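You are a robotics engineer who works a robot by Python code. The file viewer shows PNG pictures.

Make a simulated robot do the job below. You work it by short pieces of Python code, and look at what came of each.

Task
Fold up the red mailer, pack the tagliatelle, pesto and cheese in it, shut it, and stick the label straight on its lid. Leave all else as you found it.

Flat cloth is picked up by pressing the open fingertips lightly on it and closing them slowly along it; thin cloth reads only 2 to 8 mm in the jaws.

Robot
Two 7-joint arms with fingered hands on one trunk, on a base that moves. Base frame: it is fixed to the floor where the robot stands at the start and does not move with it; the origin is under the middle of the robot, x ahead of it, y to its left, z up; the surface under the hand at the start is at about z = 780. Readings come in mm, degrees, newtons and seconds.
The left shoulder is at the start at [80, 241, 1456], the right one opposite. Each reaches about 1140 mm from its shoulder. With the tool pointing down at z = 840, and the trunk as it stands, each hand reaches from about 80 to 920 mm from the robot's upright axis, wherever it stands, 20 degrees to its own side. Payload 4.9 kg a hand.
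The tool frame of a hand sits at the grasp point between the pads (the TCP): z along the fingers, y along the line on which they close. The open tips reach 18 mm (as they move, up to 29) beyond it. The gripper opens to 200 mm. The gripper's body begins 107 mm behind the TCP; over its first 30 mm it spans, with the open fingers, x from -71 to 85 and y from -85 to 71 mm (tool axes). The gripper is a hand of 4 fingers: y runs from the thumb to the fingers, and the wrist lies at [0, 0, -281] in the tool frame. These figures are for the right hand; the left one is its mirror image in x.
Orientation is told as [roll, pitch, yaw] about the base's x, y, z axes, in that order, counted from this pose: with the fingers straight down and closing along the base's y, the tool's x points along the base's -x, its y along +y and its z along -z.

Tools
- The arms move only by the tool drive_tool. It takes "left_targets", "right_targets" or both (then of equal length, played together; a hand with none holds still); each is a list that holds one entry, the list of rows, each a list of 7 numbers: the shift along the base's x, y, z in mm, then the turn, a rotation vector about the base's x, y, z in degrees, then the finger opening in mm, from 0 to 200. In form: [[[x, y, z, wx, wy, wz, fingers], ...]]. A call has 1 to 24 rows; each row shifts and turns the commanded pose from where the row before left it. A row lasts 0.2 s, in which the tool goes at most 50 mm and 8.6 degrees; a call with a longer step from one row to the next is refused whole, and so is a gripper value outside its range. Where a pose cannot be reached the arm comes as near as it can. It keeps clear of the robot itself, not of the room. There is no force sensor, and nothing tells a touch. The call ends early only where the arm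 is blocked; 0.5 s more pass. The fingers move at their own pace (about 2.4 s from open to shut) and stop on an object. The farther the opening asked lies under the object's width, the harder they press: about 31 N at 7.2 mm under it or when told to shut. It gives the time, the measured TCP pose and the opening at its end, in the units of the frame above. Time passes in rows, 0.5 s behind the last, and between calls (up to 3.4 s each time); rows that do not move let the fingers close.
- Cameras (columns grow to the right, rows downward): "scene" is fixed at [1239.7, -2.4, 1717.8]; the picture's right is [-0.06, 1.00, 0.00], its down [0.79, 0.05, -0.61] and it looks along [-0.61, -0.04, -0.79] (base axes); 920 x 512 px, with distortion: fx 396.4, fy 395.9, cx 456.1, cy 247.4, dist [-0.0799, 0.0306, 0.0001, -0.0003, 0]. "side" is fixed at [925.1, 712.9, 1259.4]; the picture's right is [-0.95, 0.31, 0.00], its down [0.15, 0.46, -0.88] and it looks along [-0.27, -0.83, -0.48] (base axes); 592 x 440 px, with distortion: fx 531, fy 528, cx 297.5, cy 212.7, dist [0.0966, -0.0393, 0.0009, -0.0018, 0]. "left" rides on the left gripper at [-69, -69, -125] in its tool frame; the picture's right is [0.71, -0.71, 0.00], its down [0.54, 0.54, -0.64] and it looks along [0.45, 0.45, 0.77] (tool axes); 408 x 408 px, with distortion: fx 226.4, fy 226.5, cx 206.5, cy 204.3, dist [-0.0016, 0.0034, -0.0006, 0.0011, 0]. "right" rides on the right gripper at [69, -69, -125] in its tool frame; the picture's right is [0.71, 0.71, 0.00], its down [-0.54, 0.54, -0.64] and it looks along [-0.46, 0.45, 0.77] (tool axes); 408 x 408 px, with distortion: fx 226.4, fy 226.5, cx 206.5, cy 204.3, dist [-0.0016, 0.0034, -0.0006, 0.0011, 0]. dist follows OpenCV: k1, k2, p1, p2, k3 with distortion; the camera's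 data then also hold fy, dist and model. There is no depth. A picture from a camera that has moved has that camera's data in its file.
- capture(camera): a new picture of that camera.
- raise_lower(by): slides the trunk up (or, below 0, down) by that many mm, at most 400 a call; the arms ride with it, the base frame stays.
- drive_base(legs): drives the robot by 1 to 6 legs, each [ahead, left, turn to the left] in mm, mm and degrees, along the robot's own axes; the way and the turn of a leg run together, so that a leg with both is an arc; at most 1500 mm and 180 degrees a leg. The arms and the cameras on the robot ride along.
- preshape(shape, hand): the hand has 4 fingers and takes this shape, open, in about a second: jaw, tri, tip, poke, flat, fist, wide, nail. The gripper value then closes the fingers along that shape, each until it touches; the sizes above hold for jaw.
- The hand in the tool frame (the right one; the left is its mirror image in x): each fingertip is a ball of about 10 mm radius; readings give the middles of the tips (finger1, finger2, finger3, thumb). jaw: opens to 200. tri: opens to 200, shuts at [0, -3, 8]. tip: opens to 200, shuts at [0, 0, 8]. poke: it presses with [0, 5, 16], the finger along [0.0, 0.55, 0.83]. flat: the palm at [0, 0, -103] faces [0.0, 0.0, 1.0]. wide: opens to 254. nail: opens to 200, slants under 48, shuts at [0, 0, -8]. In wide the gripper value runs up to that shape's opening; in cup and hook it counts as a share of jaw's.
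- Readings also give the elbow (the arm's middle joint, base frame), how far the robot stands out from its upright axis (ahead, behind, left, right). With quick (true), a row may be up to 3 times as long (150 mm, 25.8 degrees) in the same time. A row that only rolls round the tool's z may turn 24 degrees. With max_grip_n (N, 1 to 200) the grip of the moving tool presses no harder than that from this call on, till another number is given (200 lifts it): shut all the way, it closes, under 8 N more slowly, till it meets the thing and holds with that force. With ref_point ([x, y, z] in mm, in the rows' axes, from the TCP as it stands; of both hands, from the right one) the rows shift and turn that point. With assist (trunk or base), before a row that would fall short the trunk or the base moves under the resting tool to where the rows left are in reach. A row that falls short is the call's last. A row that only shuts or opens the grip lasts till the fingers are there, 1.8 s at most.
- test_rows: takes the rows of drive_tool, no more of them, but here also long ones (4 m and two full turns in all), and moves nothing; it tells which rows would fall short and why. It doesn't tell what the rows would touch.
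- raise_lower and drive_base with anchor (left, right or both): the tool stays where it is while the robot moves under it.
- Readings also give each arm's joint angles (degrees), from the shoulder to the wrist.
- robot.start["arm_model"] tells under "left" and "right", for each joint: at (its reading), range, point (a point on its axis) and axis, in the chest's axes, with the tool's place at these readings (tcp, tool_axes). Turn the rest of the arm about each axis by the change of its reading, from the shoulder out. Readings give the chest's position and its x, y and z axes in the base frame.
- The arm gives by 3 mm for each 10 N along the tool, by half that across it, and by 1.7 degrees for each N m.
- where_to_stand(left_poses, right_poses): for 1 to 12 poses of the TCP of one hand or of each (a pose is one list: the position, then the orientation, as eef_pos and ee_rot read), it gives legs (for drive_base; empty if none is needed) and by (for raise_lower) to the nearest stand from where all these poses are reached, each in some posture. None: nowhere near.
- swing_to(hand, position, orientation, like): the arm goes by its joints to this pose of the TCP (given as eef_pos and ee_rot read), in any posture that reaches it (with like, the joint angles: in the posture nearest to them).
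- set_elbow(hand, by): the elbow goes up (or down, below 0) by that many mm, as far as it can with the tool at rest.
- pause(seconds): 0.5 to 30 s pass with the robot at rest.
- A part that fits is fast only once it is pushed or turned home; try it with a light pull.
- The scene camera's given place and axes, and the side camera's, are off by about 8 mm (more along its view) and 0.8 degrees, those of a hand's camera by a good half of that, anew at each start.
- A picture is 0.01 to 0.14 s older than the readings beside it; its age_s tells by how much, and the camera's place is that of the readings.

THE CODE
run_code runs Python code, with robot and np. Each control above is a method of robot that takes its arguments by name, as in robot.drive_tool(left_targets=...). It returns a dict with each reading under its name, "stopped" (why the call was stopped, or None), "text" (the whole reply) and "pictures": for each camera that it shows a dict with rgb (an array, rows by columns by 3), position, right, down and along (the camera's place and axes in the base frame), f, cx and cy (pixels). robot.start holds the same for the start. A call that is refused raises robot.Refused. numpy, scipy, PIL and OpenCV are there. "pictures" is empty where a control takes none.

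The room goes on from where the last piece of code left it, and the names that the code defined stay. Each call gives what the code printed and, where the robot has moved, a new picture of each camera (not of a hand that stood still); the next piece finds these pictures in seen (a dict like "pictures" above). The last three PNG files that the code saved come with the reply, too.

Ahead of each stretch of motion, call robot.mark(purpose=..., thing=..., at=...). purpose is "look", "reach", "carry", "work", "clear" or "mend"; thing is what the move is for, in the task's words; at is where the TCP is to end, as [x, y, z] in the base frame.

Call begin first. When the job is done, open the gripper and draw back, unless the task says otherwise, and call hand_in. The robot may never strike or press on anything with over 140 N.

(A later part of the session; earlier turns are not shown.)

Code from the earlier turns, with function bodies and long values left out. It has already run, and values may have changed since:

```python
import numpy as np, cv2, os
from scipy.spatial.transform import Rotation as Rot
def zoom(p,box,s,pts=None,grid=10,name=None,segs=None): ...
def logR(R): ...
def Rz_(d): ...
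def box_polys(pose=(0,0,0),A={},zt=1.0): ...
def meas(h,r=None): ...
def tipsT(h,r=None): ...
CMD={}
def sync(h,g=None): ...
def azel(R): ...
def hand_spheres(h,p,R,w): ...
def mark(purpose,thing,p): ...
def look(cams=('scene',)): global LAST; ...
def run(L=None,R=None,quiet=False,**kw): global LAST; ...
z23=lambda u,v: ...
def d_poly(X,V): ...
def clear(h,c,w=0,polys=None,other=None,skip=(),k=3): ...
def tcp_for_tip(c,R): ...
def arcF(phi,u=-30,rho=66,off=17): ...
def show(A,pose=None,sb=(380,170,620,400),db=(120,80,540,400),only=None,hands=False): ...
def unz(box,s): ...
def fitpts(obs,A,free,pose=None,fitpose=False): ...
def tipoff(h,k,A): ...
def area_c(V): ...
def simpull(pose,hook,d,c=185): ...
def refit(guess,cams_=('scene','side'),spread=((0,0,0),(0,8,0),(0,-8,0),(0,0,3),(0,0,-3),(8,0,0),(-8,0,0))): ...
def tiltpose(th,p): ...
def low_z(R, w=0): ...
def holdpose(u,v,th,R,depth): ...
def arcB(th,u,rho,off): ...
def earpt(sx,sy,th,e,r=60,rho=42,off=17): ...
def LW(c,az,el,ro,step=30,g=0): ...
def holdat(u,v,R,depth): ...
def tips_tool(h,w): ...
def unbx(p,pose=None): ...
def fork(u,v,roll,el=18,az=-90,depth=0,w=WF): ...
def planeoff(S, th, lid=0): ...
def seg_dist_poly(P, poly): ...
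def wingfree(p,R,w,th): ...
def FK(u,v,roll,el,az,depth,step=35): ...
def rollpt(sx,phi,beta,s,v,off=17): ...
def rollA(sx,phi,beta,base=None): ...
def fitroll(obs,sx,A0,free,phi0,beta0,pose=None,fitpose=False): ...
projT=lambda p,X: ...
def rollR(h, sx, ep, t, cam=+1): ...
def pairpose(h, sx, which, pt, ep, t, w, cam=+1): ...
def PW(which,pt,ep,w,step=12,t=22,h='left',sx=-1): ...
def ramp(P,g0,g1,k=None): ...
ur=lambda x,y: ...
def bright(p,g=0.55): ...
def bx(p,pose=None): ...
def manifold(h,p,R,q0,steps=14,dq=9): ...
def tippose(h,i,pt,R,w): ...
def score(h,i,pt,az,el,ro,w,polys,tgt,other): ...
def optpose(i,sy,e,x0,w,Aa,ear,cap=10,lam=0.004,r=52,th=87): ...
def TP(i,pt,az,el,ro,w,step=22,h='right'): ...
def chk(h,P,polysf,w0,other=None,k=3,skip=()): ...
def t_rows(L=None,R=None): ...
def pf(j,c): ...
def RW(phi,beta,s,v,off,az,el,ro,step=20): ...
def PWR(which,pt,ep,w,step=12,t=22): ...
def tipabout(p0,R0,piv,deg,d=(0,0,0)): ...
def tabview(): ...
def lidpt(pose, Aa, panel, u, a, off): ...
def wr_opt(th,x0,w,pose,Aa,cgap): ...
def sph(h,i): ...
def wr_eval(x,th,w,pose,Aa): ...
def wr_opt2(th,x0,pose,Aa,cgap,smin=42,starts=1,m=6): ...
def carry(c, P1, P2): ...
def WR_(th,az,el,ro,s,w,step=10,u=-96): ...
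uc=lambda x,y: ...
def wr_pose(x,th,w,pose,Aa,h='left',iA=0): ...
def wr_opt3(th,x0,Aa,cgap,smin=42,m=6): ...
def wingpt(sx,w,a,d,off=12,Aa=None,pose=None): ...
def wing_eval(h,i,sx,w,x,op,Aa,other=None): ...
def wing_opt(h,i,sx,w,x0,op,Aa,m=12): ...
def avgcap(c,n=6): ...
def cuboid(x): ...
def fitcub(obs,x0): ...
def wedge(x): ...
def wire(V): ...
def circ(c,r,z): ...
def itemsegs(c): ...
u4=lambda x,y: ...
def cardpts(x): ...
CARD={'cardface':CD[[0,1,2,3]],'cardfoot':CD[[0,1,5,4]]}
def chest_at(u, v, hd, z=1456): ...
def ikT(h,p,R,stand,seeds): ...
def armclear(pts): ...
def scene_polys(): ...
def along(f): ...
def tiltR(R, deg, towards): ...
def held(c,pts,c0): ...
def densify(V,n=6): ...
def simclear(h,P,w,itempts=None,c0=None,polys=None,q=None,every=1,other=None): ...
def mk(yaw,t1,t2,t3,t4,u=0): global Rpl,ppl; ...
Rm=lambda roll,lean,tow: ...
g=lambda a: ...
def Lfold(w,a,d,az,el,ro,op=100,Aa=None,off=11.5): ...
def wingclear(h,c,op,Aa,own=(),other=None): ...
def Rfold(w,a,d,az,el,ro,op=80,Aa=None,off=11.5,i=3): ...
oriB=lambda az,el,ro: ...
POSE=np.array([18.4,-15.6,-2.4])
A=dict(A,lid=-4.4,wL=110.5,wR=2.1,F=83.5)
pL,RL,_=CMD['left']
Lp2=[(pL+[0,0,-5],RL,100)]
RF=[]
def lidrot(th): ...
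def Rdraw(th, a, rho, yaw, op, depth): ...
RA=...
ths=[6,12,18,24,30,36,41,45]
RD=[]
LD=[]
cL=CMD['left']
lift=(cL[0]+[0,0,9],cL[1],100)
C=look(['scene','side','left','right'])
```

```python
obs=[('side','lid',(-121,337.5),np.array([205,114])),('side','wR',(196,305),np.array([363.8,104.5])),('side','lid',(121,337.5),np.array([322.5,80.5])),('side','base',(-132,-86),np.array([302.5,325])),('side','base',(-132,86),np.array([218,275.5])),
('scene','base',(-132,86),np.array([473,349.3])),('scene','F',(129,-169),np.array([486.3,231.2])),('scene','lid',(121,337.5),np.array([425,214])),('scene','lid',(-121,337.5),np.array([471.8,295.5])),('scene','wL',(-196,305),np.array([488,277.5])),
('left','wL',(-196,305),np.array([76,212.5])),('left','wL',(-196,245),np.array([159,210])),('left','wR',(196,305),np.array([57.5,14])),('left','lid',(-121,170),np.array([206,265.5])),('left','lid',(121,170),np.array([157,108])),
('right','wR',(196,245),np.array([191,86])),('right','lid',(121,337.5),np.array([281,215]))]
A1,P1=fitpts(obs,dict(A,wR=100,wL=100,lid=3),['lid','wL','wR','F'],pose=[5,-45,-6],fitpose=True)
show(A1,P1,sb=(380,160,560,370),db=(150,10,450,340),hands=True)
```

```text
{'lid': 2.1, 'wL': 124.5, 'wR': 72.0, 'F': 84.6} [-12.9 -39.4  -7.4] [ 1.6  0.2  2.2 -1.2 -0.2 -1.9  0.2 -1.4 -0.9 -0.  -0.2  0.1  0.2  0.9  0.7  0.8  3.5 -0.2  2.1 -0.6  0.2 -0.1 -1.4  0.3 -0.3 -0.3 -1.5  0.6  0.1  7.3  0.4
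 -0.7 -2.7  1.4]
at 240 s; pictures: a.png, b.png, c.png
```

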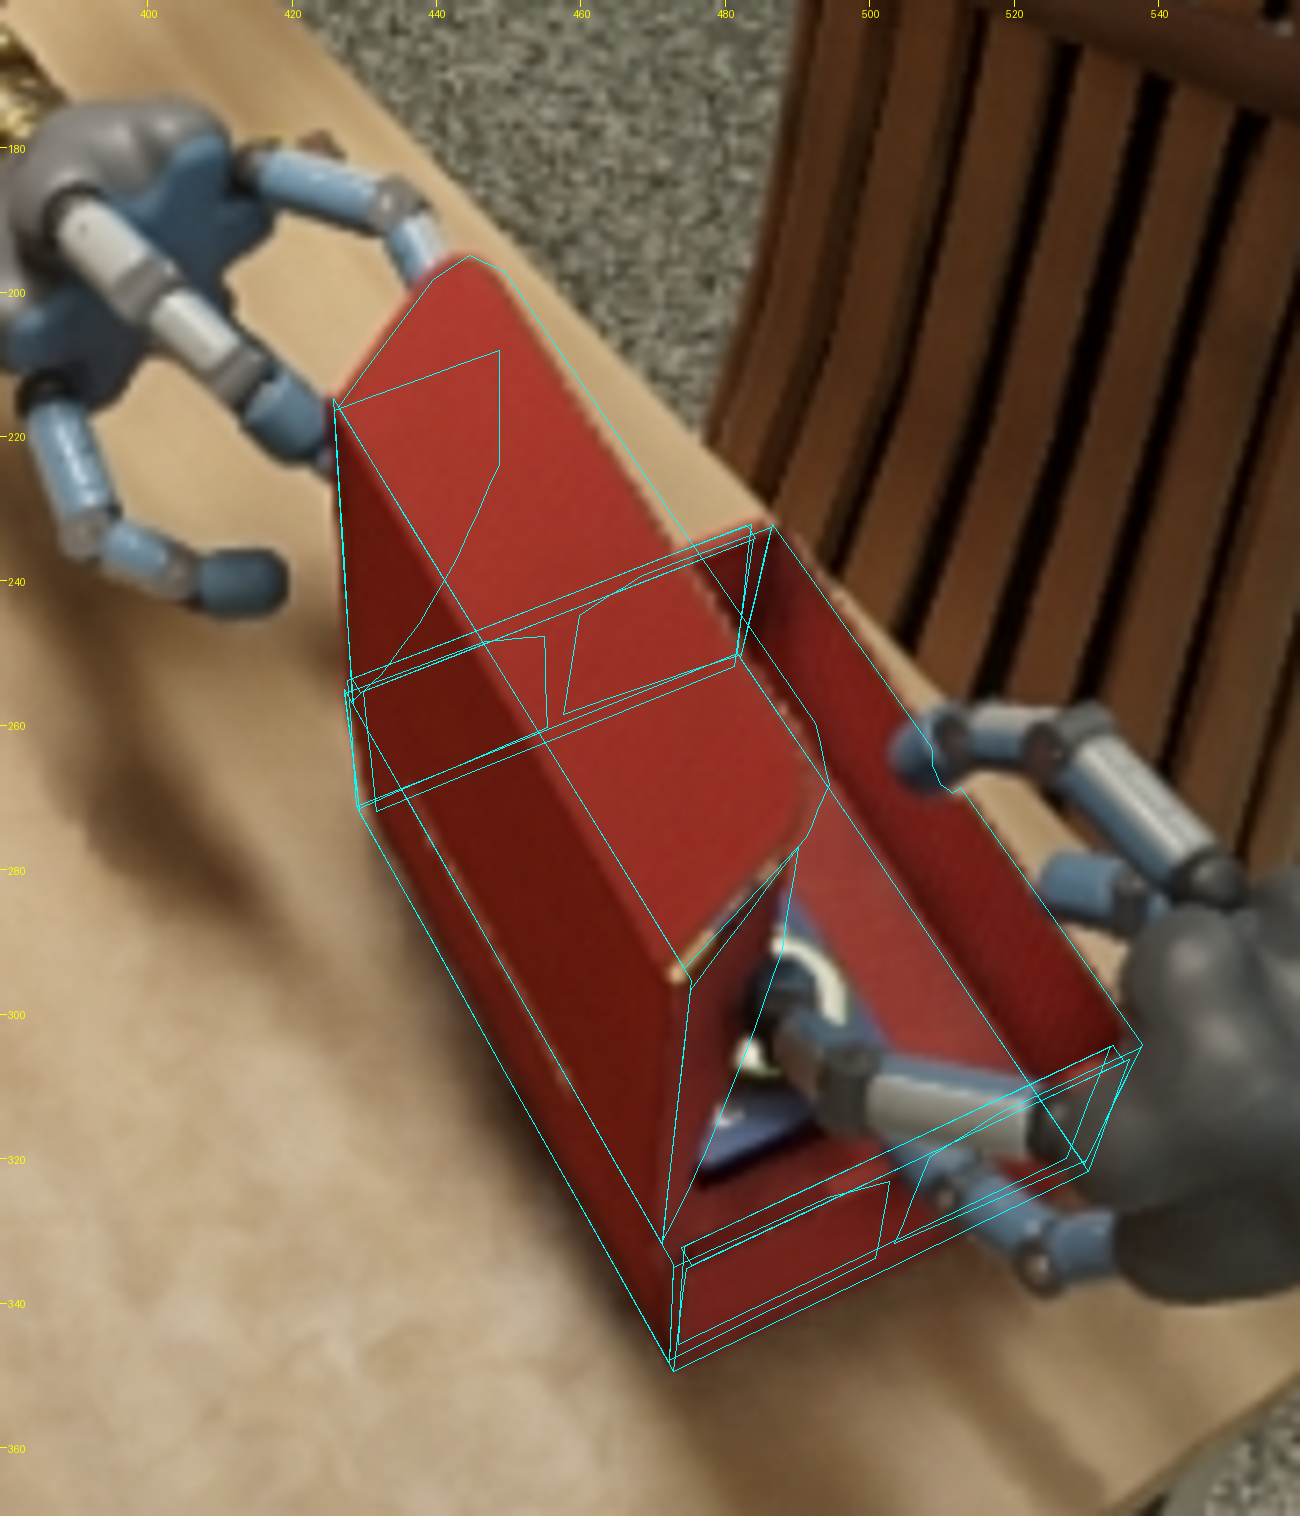

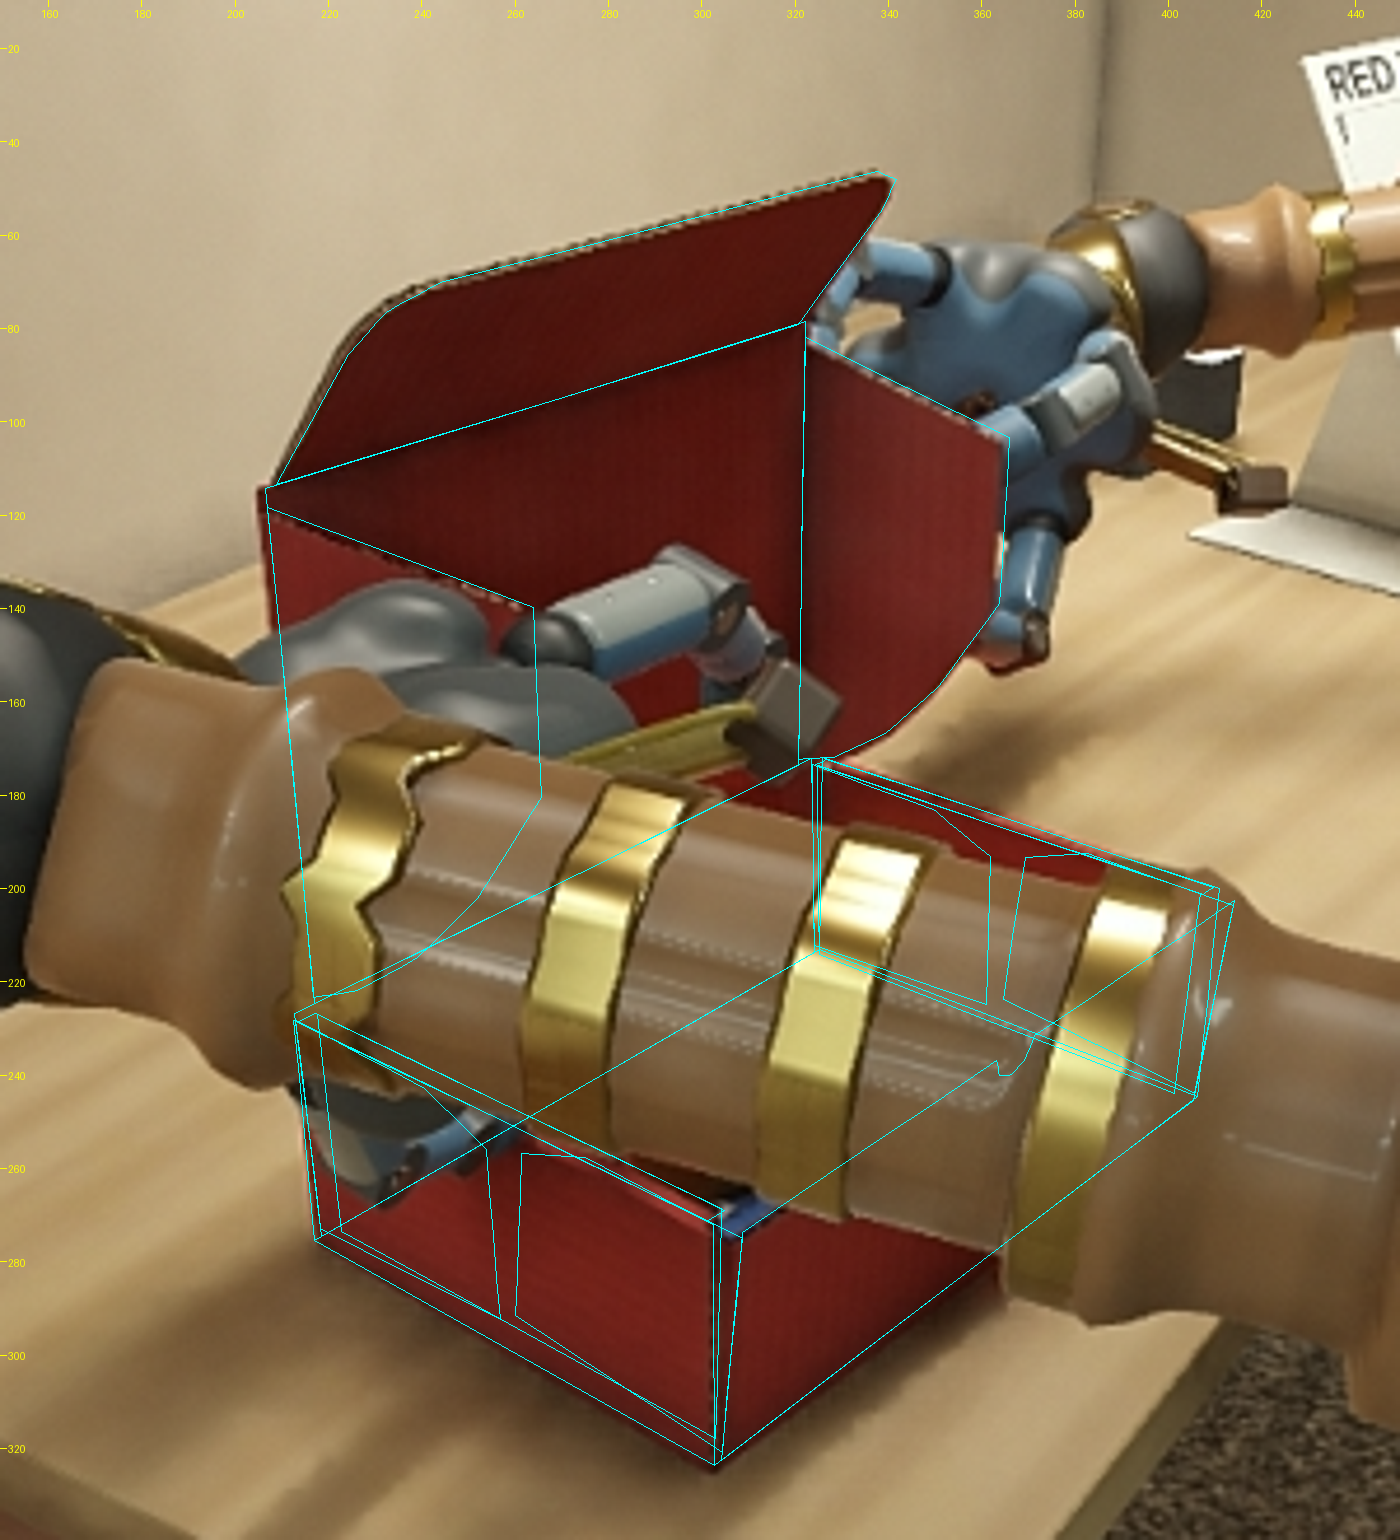

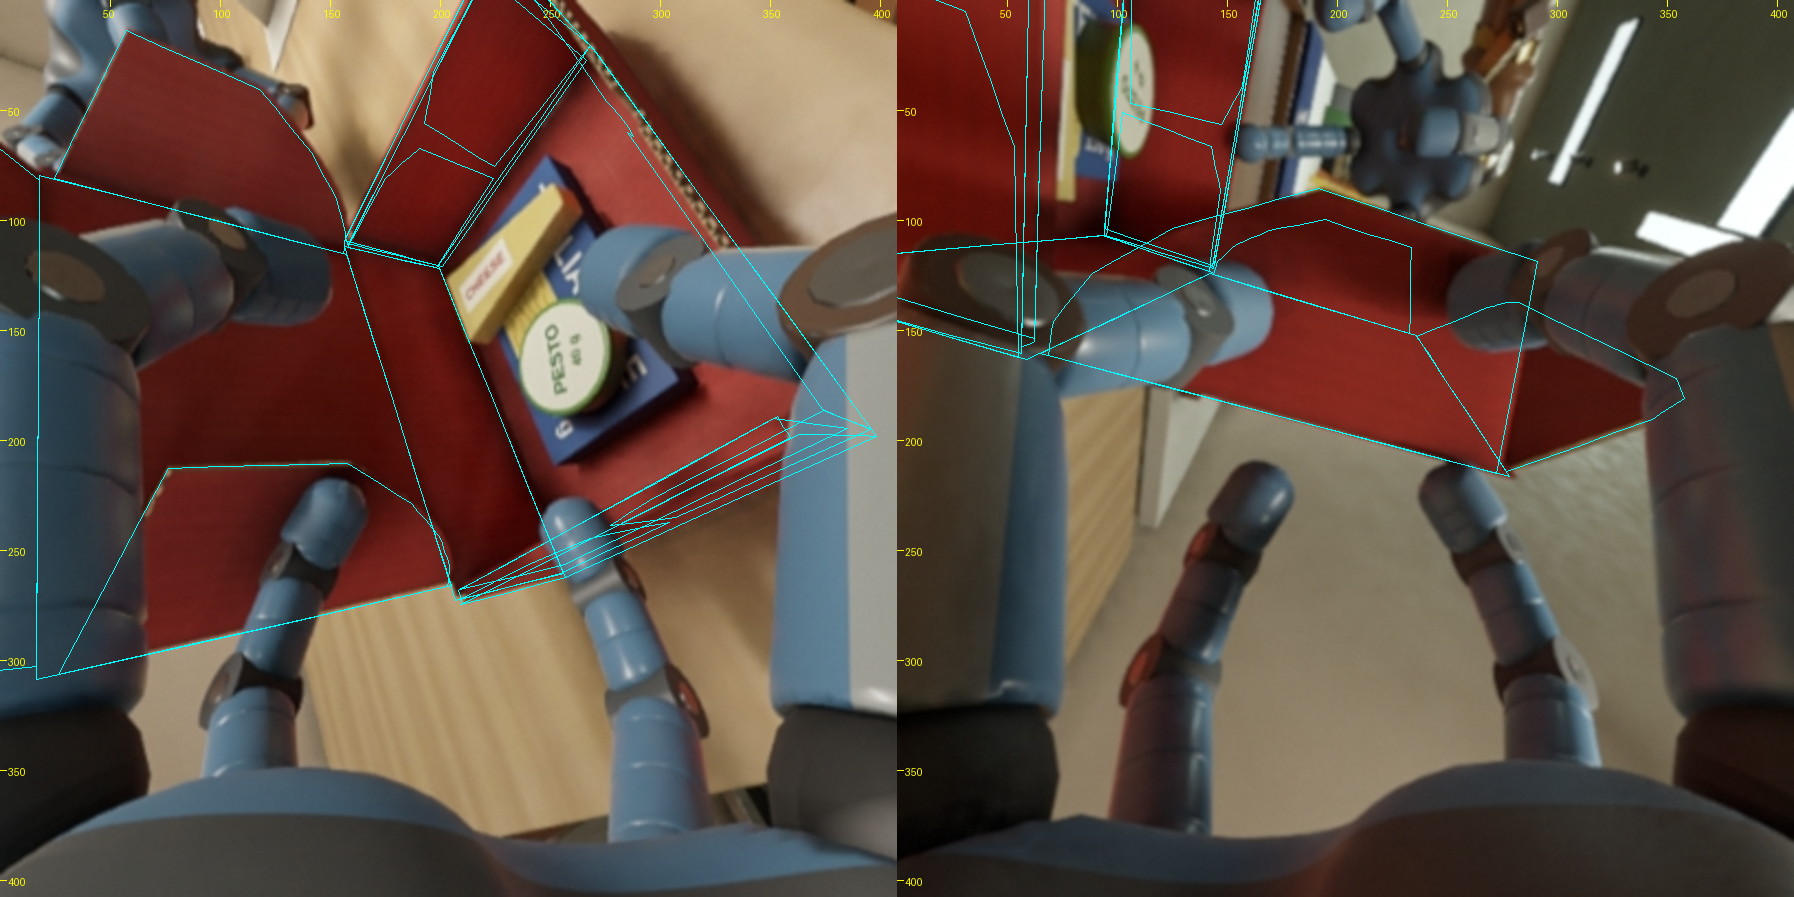

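```python
POSE=np.array(P1); A=dict(A1,tuck=38)
for h in('left','right'):
    p,R=meas(h); w=CMD[h][2]
    nom=tips_tool(h,w)@R.T+p; cm=tips_tool(h,w)@CMD[h][1].T+CMD[h][0]; act=tipsT(h)
    print(h,'az',azel(R)+[POSE[2],0,0],'TCP',unbx(p).round(1)); print(' actual',unbx(act).round(1).tolist()); print(' rigid ',unbx(nom).round(1).tolist()); print(' cmd   ',unbx(cm).round(1).tolist()); print(' tool  ',((act-p)@R).round(1).tolist())
    print(wingclear(h,(p,R),w,A))
zoom(C['left'],(120,150,400,400),4,grid=20,name='c.png')
zoom(C['side'],(190,200,380,340),6,grid=20,name='b.png')
```

```text
left az [ 76.07  28.7  -71.5 ] TCP [-98.4 -24.7 154.1]
 actual [[-60.0, -35.1, 199.6], [-96.3, 34.0, 167.4], [-126.6, -3.7, 95.9], [-86.8, -80.6, 133.9]]
 rigid  [[-60.5, -34.9, 200.2], [-96.4, 34.4, 167.0], [-122.7, -11.1, 100.3], [-86.8, -80.4, 133.6]]
 cmd    [[-61.3, -33.8, 193.7], [-97.2, 34.1, 157.6], [-122.4, -14.0, 92.3], [-86.6, -81.8, 128.5]]
 tool   [[-59.8, -0.4, 8.7], [-0.5, 59.7, 7.7], [67.2, 6.2, 8.3], [-0.3, -60.1, 7.8]]
[('wL1', -1), ('bL2', 4), ('L2', 4), ('iL2', 4), ('lid1', 33), ('F3', 40)]
right az [-104.53    2.5    28.1 ] TCP [149.5  77.6 187. ]
 actual [[151.5, 34.2, 209.6], [134.8, 96.2, 226.8], [132.5, 114.9, 165.0], [149.2, 54.1, 144.3]]
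 rigid  [[151.3, 34.8, 209.0], [134.3, 96.8, 228.5], [132.1, 116.4, 164.3], [149.1, 54.4, 144.8]]
 cmd    [[150.5, 34.5, 210.1], [133.3, 96.3, 230.0], [131.3, 116.4, 165.9], [148.4, 54.6, 146.0]]
 tool   [[48.3, 0.2, 7.9], [-0.2, 45.7, 7.8], [-45.8, -0.1, 8.0], [-0.0, -48.1, 8.0]]
[('wR0', 1), ('wR1', 4), ('lid1', 4), ('wR3', 5), ('lid2', 18), ('wR2', 18)]
at 240 s; pictures: c.png, b.png
```

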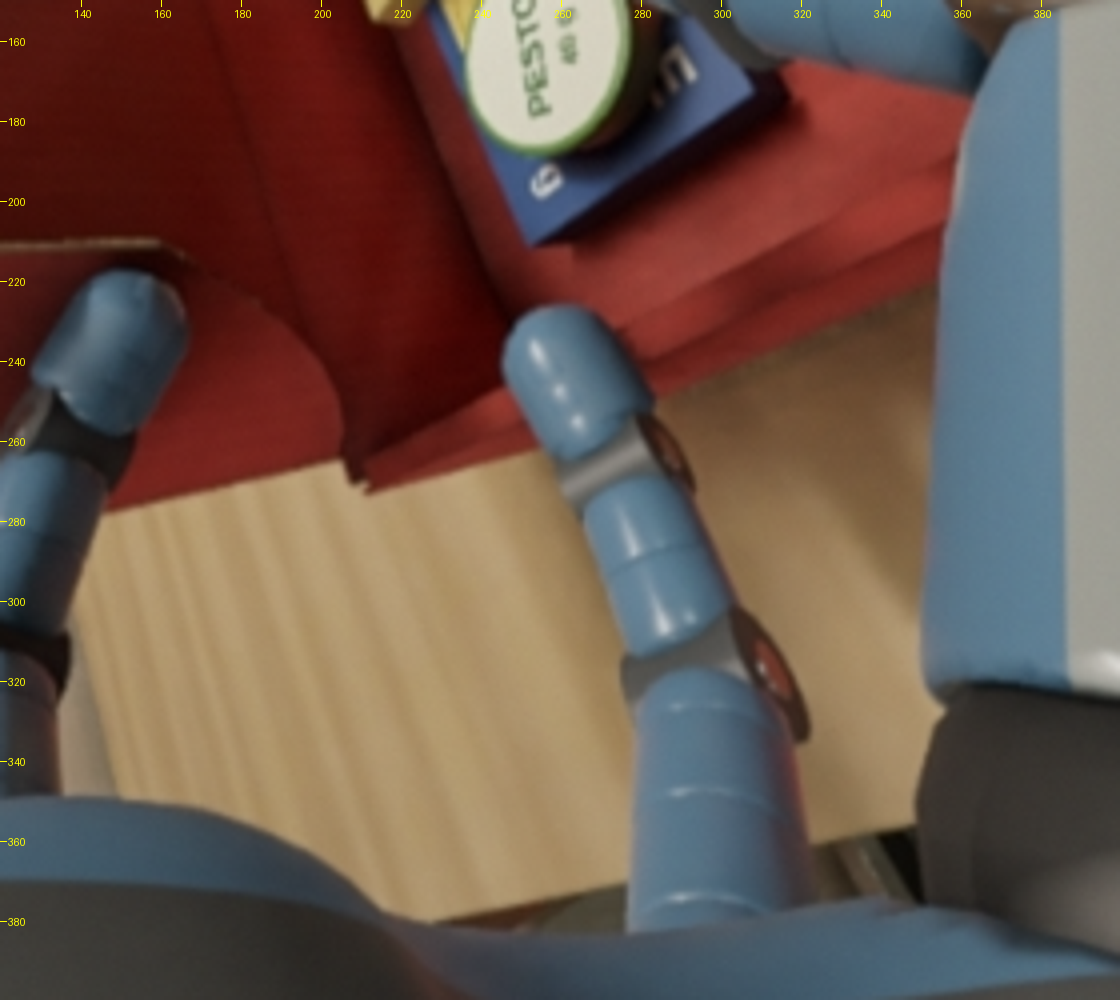

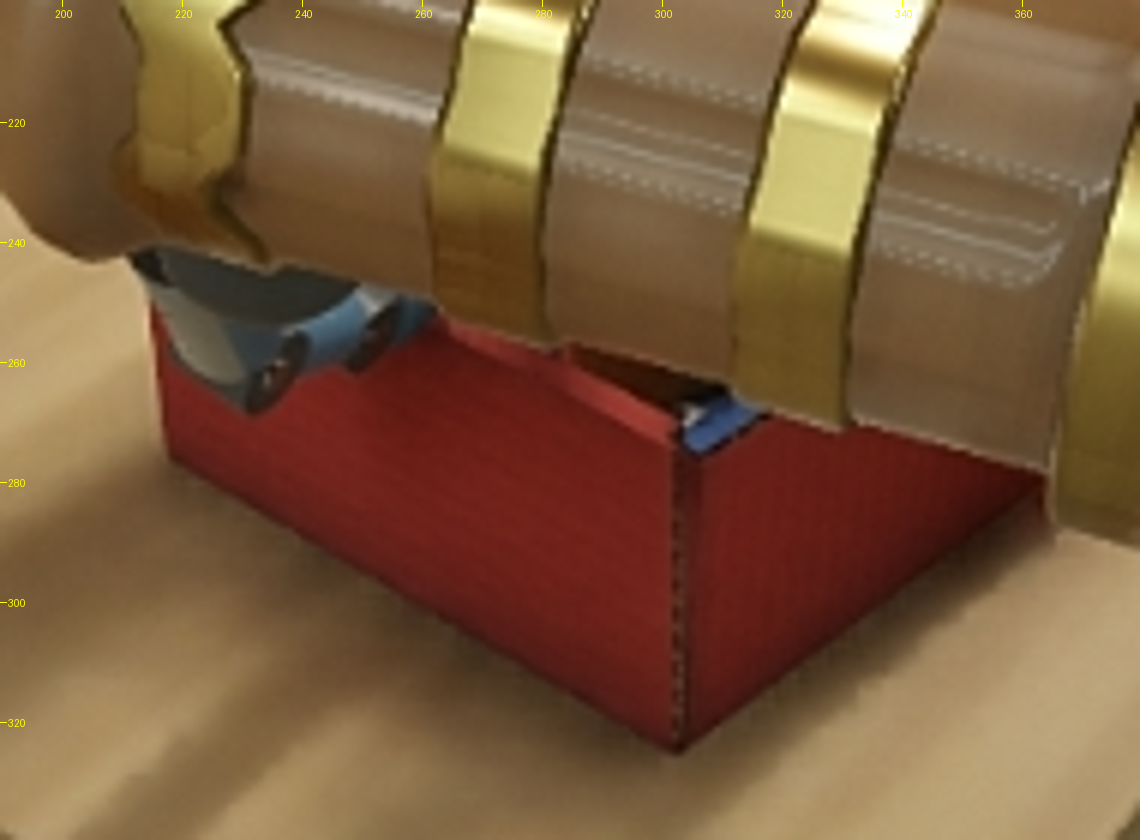

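```python
def loads(hs=('left','right')):
    for h in hs:
        p,R=meas(h); w=CMD[h][2]; act=tipsT(h)
        print(h,'err',(p-CMD[h][0]).round(1),'rot',np.degrees(logR(R@CMD[h][1].T)).round(1),'box tips',unbx(act).round(1).tolist(),'defl',((act-p)@R-tips_tool(h,w)).round(1).tolist())
LAST=robot.pause(seconds=2.0); loads(); print(LAST['time_s'])
```

```text
left err [-2.7 -0.2  4. ] rot [ 1.6  0.8 -0.1] box tips [[-62.7, -35.9, 196.1], [-99.3, 33.1, 162.9], [-126.2, -14.5, 95.3], [-89.7, -82.2, 131.1]] defl [[0.2, -0.4, 0.7], [-0.0, -0.2, 0.2], [1.3, -1.8, 0.4], [-0.3, -0.1, -0.2]]
right err [ 0.5  0.2 -1.1] rot [-0.5  0.2 -0. ] box tips [[150.2, 35.3, 209.2], [134.3, 96.8, 227.7], [131.5, 116.7, 163.8], [148.8, 54.2, 144.6]] defl [[-0.5, 0.1, 0.7], [-0.3, -1.1, -0.3], [-0.6, -0.5, 0.1], [-0.0, -0.6, 0.0]]
241.6
at 242 s; pictures: scene, side
```

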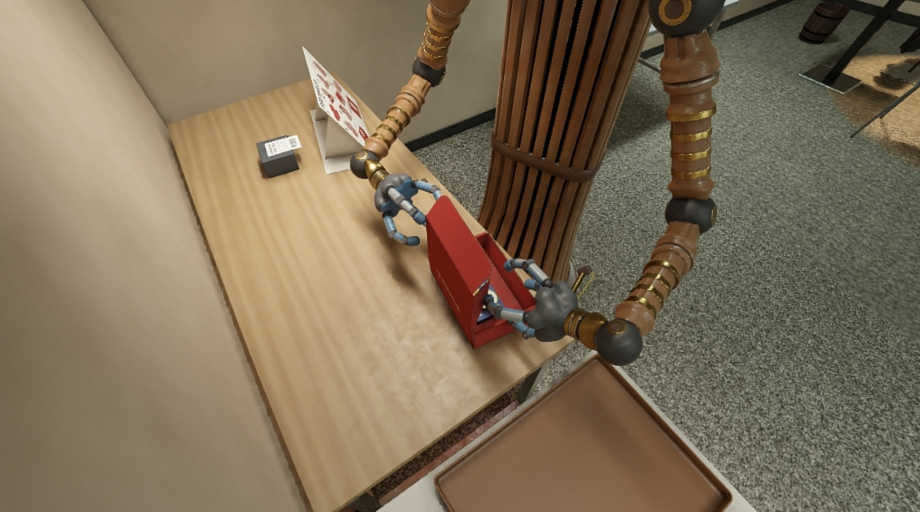

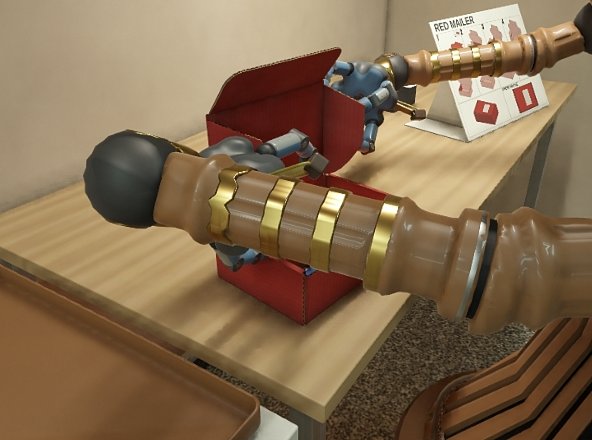

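```python
C=look(['scene','side','left','right'])
show(A,POSE,sb=(400,180,550,360),db=(170,30,430,340),hands=True)
```

```text
at 242 s; pictures: a.png, b.png, c.png
```

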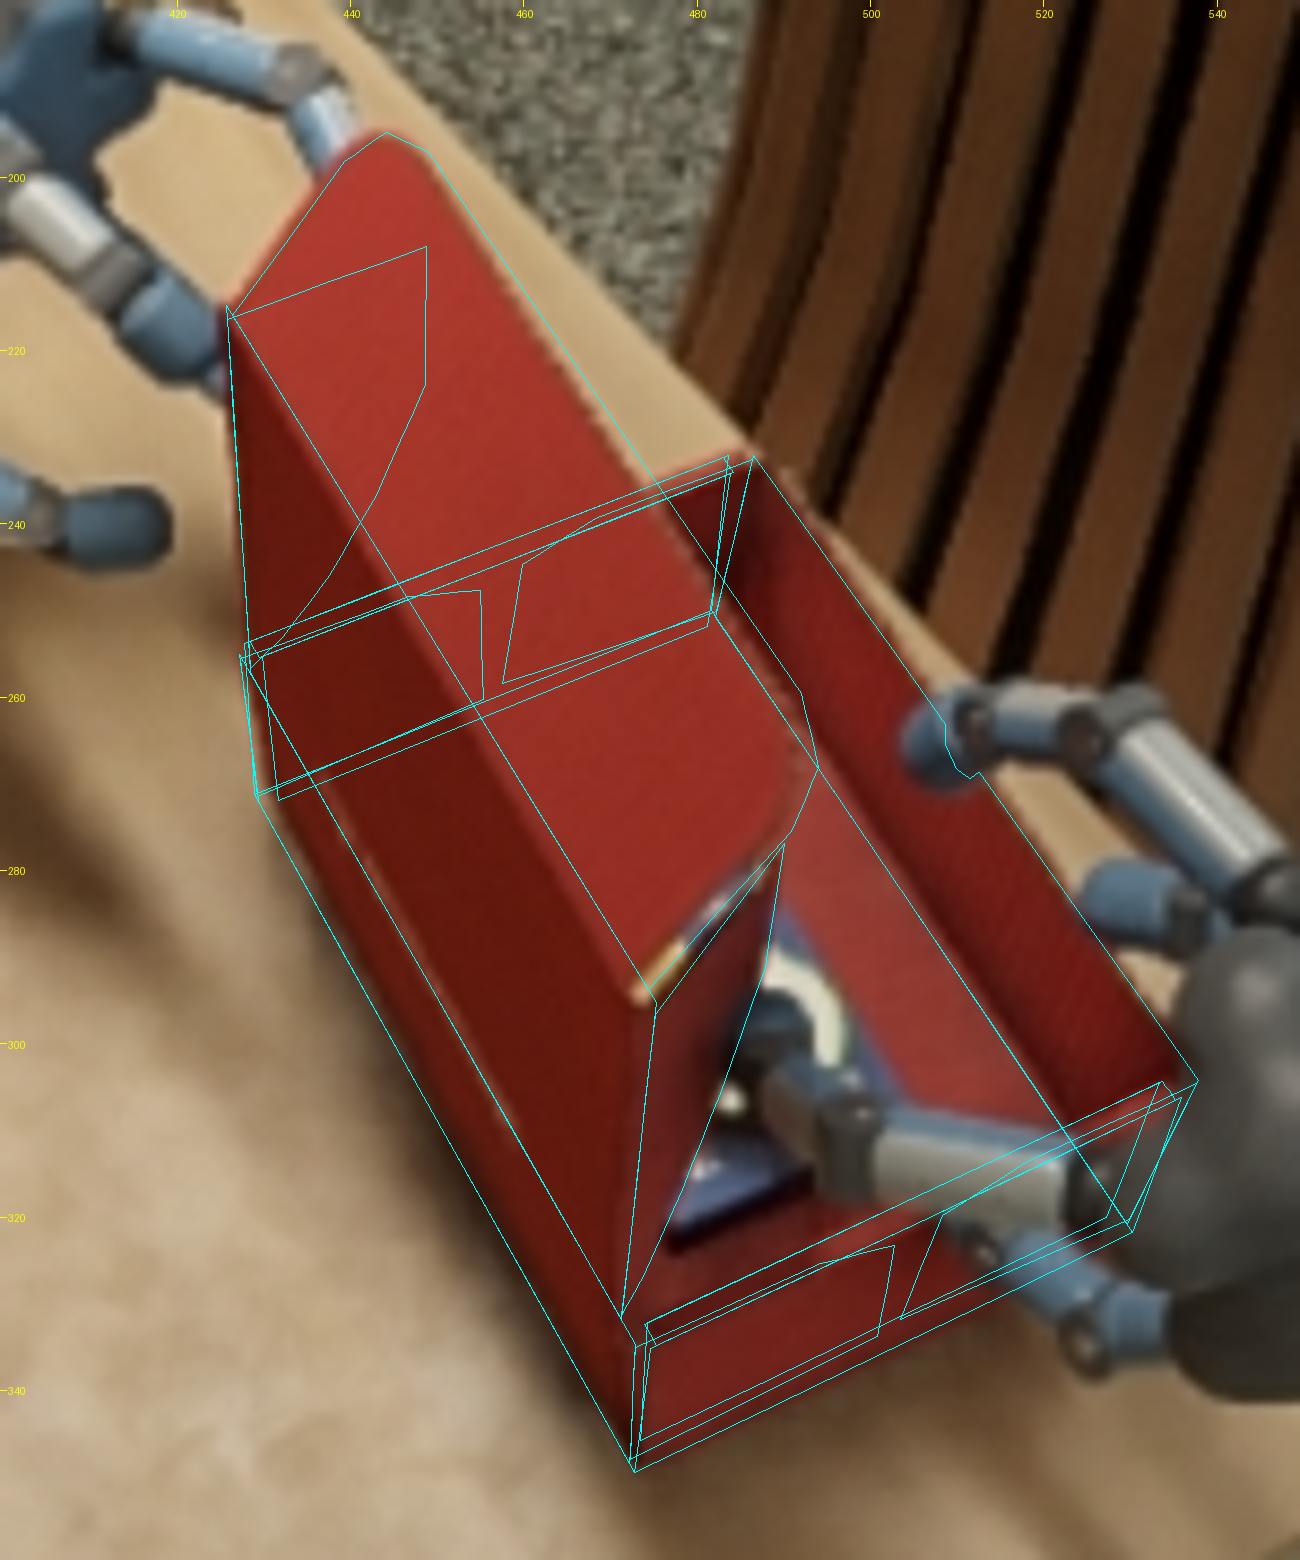

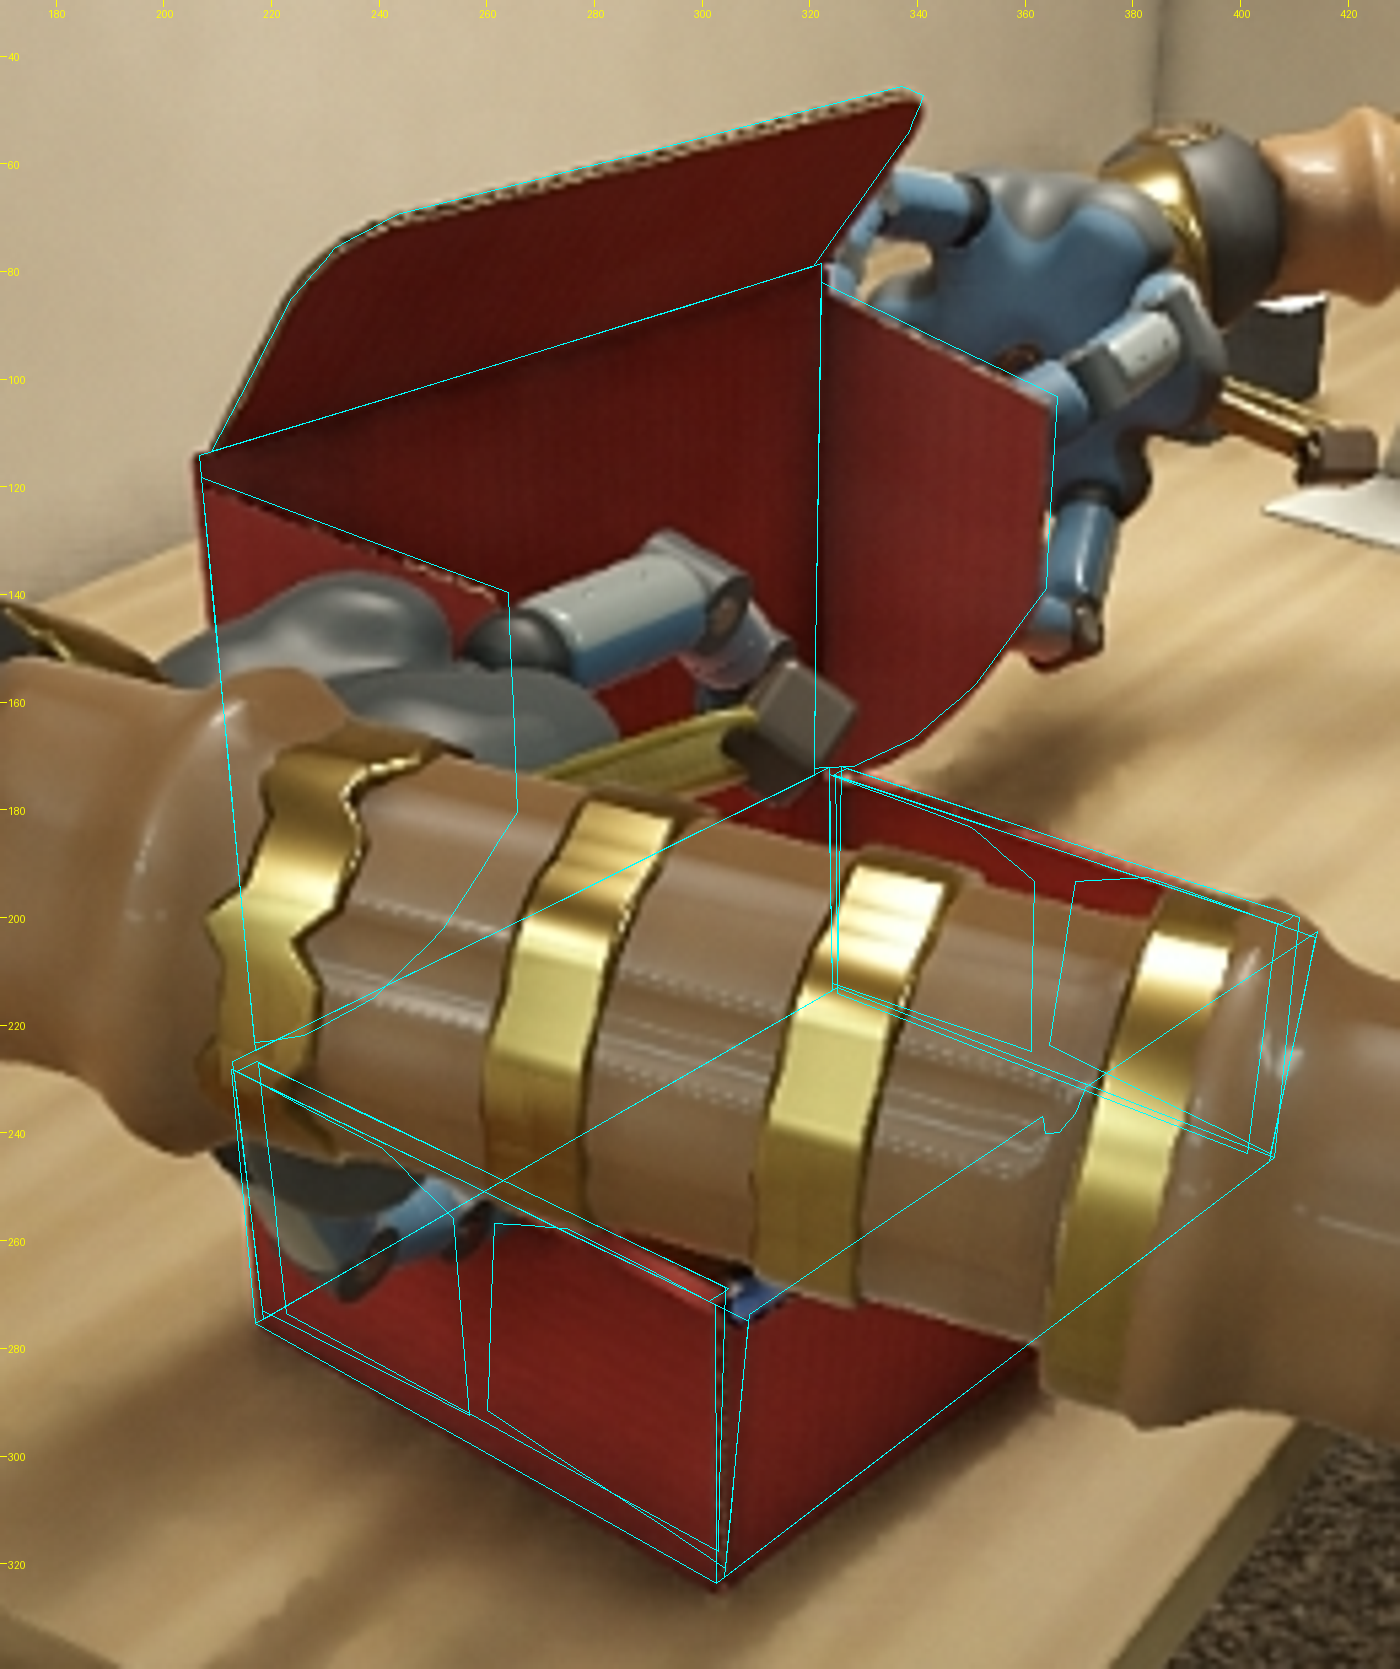

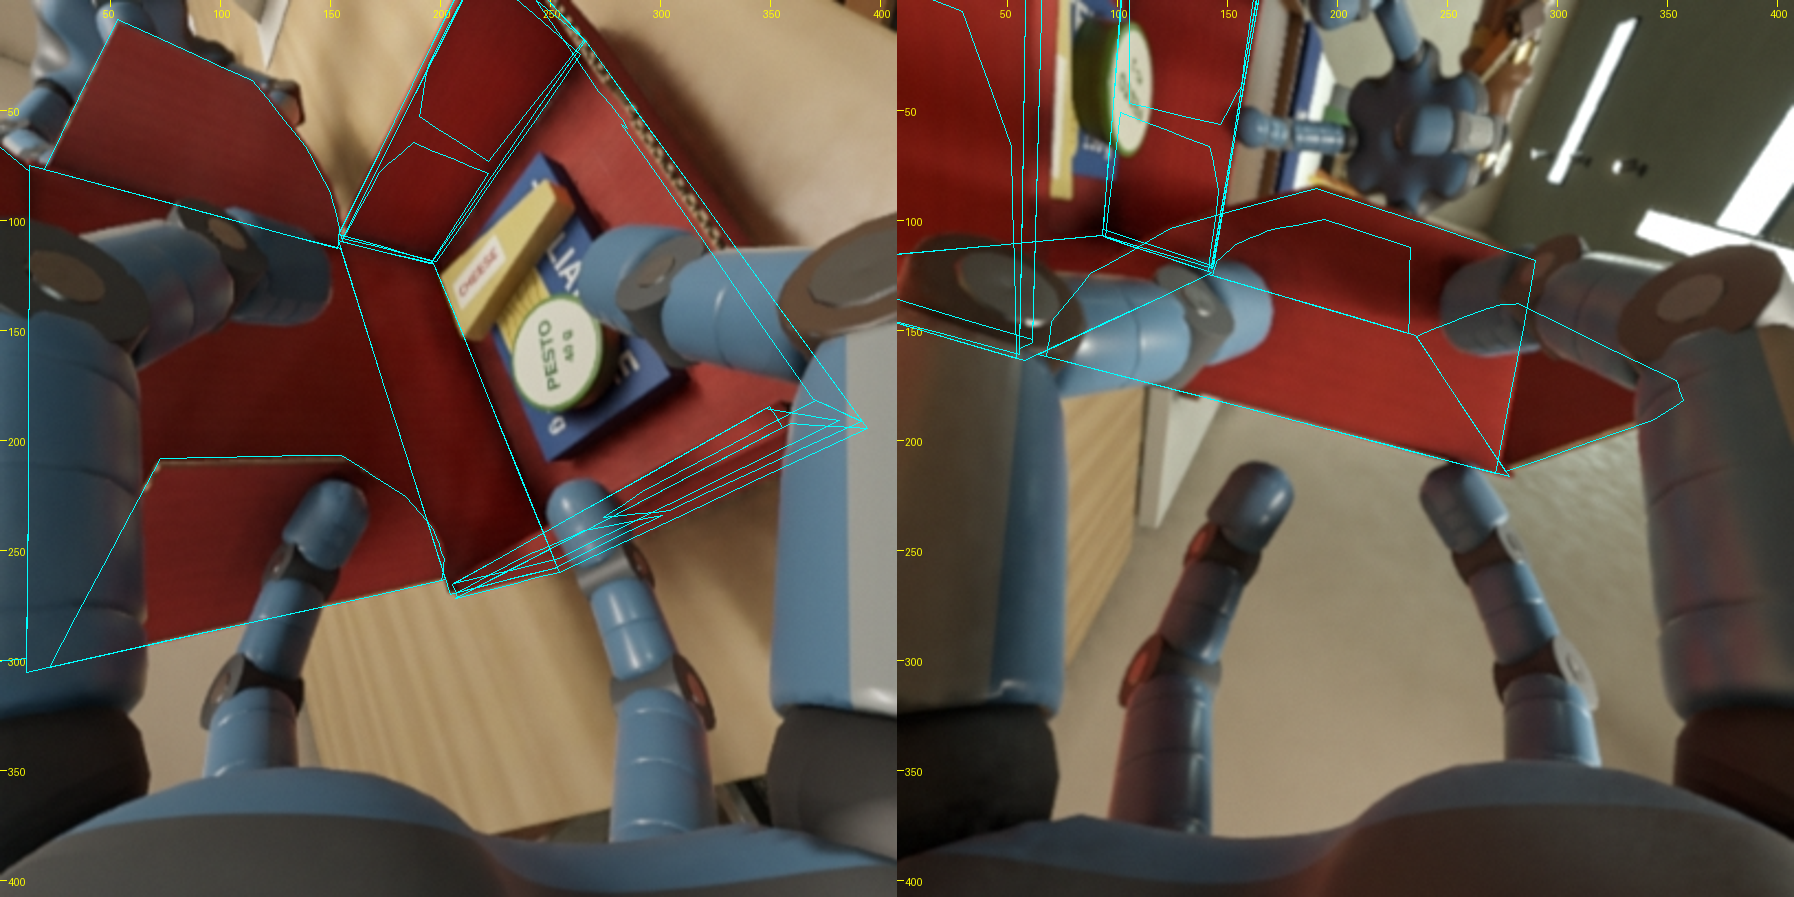

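```python
POSE=POSE+[0,-0.6,0]
pm,Rm_=meas('left'); x0=azel(Rm_)+[POSE[2],0,0]; print(x0)
tb0=unbx(tips_tool('left',100)[2]@Rm_.T+pm); print('rigid bottom',tb0)
def pen(p,R,op=100):
    S_=hand_spheres('left',p,R,op)[sph('left',2)]; S2=np.concatenate([np.linspace(a,b,4) for a,b in zip(S_[:-1],S_[1:])])
    return (d_poly(S2[:,:3],box_polys(POSE,A)[0]['bL'])-S2[:,3]).min()
from scipy.optimize import brentq
pen0=pen(pm,Rm_); print('pen0',pen0)
def Lroll(az,el,ro):
    R=oriB(az,el,ro); v=tb0[1]-10.5*np.radians(ro-x0[2]); u=tb0[0]-4*np.radians(x0[1]-el)
    f=lambda z: pen(tippose('left',2,bx([u,v,z]),R,100),R)-pen0
    z=brentq(f,90,112); return tippose('left',2,bx([u,v,z]),R,100),R,z
def wingcoord(sx,pt,th):
    T_=box_polys(POSE,dict(A,lid=th))[1]['lid']; q=np.linalg.solve(T_,np.r_[pt,1]); x=121-sx*q[0]; dd=q[2]; r=np.hypot(x,dd)
    return np.round([q[1]-169.5,np.sqrt(r*r-11.5**2),90+np.degrees(np.arctan2(x,dd)+np.arcsin(11.5/r))],1)
print('now',wingcoord(-1,tipsT('left')[1],2.1))
steps=[(2,117,-72),(2,110,-71),(3,105,-69),(8,104,-65),(14,103,-61),(20,103,-57),(26,103,-53),(31,103,-50),(36,103,-48)]
LR=[]
for th,wl,ro in steps:
    az=76
    g=lambda el: wingcoord(-1,(lambda p,R,z: tips_tool('left',100)[1]@R.T+p)(*Lroll(az,el,ro)),th)[2]-wl
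    el=brentq(g,-8,32); p,R,z=Lroll(az,el,ro); LR.append((p,R,100))
    tp=tips_tool('left',100)@R.T+p
    print(th,'el',round(el,1),'z',round(z,1),'a,d,w',wingcoord(-1,tp[1],th),unbx(tp).round().tolist(),wingclear('left',(p,R),100,dict(A,lid=th,wL=wl))[2:])
simclear('left',LR,100,polys=CARD,every=2)
```

```text
[ 76.17  29.1  -72.1 ]
rigid bottom [-126.1   -12.48   97.04]
pen0 1.9379550057213635
now [ 78.5  58.1 122.6]
2 el 24.6 z 97.5 a,d,w [ 81.8  57.5 117. ] [[-71.0, -37.0, 201.0], [-105.0, 33.0, 166.0], [-126.0, -13.0, 98.0], [-93.0, -82.0, 133.0]] [('L2', 1), ('iL2', 2), ('lid1', 36), ('F3', 39)]
2 el 19.1 z 98.1 a,d,w [ 85.8  59.1 110. ] [[-81.0, -42.0, 205.0], [-112.0, 29.0, 170.0], [-127.0, -13.0, 98.0], [-97.0, -84.0, 133.0]] [('bL2', 1), ('iL2', 2), ('F3', 39), ('lid1', 40)]
3 el 14.8 z 98.6 a,d,w [ 90.2  61.2 105. ] [[-89.0, -48.0, 207.0], [-116.0, 25.0, 174.0], [-127.0, -13.0, 99.0], [-100.0, -86.0, 132.0]] [('bL2', 1), ('iL2', 3), ('F3', 37), ('bL3', 40)]
8 el 12.3 z 98.8 a,d,w [ 99.1  59.4 104. ] [[-92.0, -57.0, 205.0], [-118.0, 18.0, 177.0], [-127.0, -14.0, 99.0], [-102.0, -90.0, 127.0]] [('L2', 1), ('iL2', 3), ('F3', 32), ('bL3', 35)]
14 el 9.6 z 99.0 a,d,w [109.   54.8 103. ] [[-96.0, -67.0, 202.0], [-120.0, 11.0, 179.0], [-127.0, -15.0, 99.0], [-104.0, -93.0, 122.0]] [('bL2', 1), ('iL2', 3), ('F3', 26), ('L3', 30)]
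20 el 7.6 z 99.1 a,d,w [118.3  49.  103. ] [[-99.0, -75.0, 199.0], [-121.0, 5.0, 181.0], [-128.0, -15.0, 99.0], [-105.0, -95.0, 117.0]] [('bL2', 1), ('iL2', 3), ('F3', 21), ('L3', 25)]
26 el 5.5 z 99.2 a,d,w [127.1  42.1 103. ] [[-101.0, -84.0, 195.0], [-123.0, -3.0, 183.0], [-128.0, -16.0, 99.0], [-106.0, -97.0, 111.0]] [('bL2', 1), ('iL2', 3), ('F3', 15), ('L3', 21)]
31 el 3.7 z 99.3 a,d,w [133.7  35.  103. ] [[-103.0, -90.0, 191.0], [-124.0, -8.0, 184.0], [-128.0, -17.0, 99.0], [-107.0, -98.0, 107.0]] [('L2', 1), ('iL2', 3), ('F3', 11), ('wL2', 17)]
36 el 1.9 z 99.4 a,d,w [139.  26. 103.] [[-106.0, -94.0, 189.0], [-126.0, -12.0, 184.0], [-128.0, -17.0, 99.0], [-107.0, -99.0, 104.0]] [('bL2', 1), ('iL2', 4), ('F3', 9), ('wL2', 13)]
0 [-121, -53, 153] [('table', 83), ('tray', 107)] item  arm (934, 'cardface') [78, 28, -86, 91, 93, -100, -19] 0 [-238, -473, 283]
2 [-132, -57, 155] [('table', 80), ('tray', 84)] item  arm (937, 'cardface') [77, 29, -85, 83, 103, -102, -28] 0 [-245, -468, 287]
4 [-137, -67, 152] [('tray', 68), ('table', 77)] item  arm (938, 'cardface') [77, 29, -86, 79, 108, -103, -39] 0 [-247, -468, 288]
6 [-141, -76, 148] [('tray', 55), ('table', 74)] item  arm (939, 'cardface') [77, 29, -87, 75, 111, -104, -50] 0 [-249, -468, 289]
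8 [-144, -81, 144] [('tray', 45), ('cart', 67)] item  arm (940, 'cardface') [76, 30, -87, 72, 115, -105, -58] 0 [-251, -465, 291]
at 242 s; pictures: none, as the robot has not moved
```

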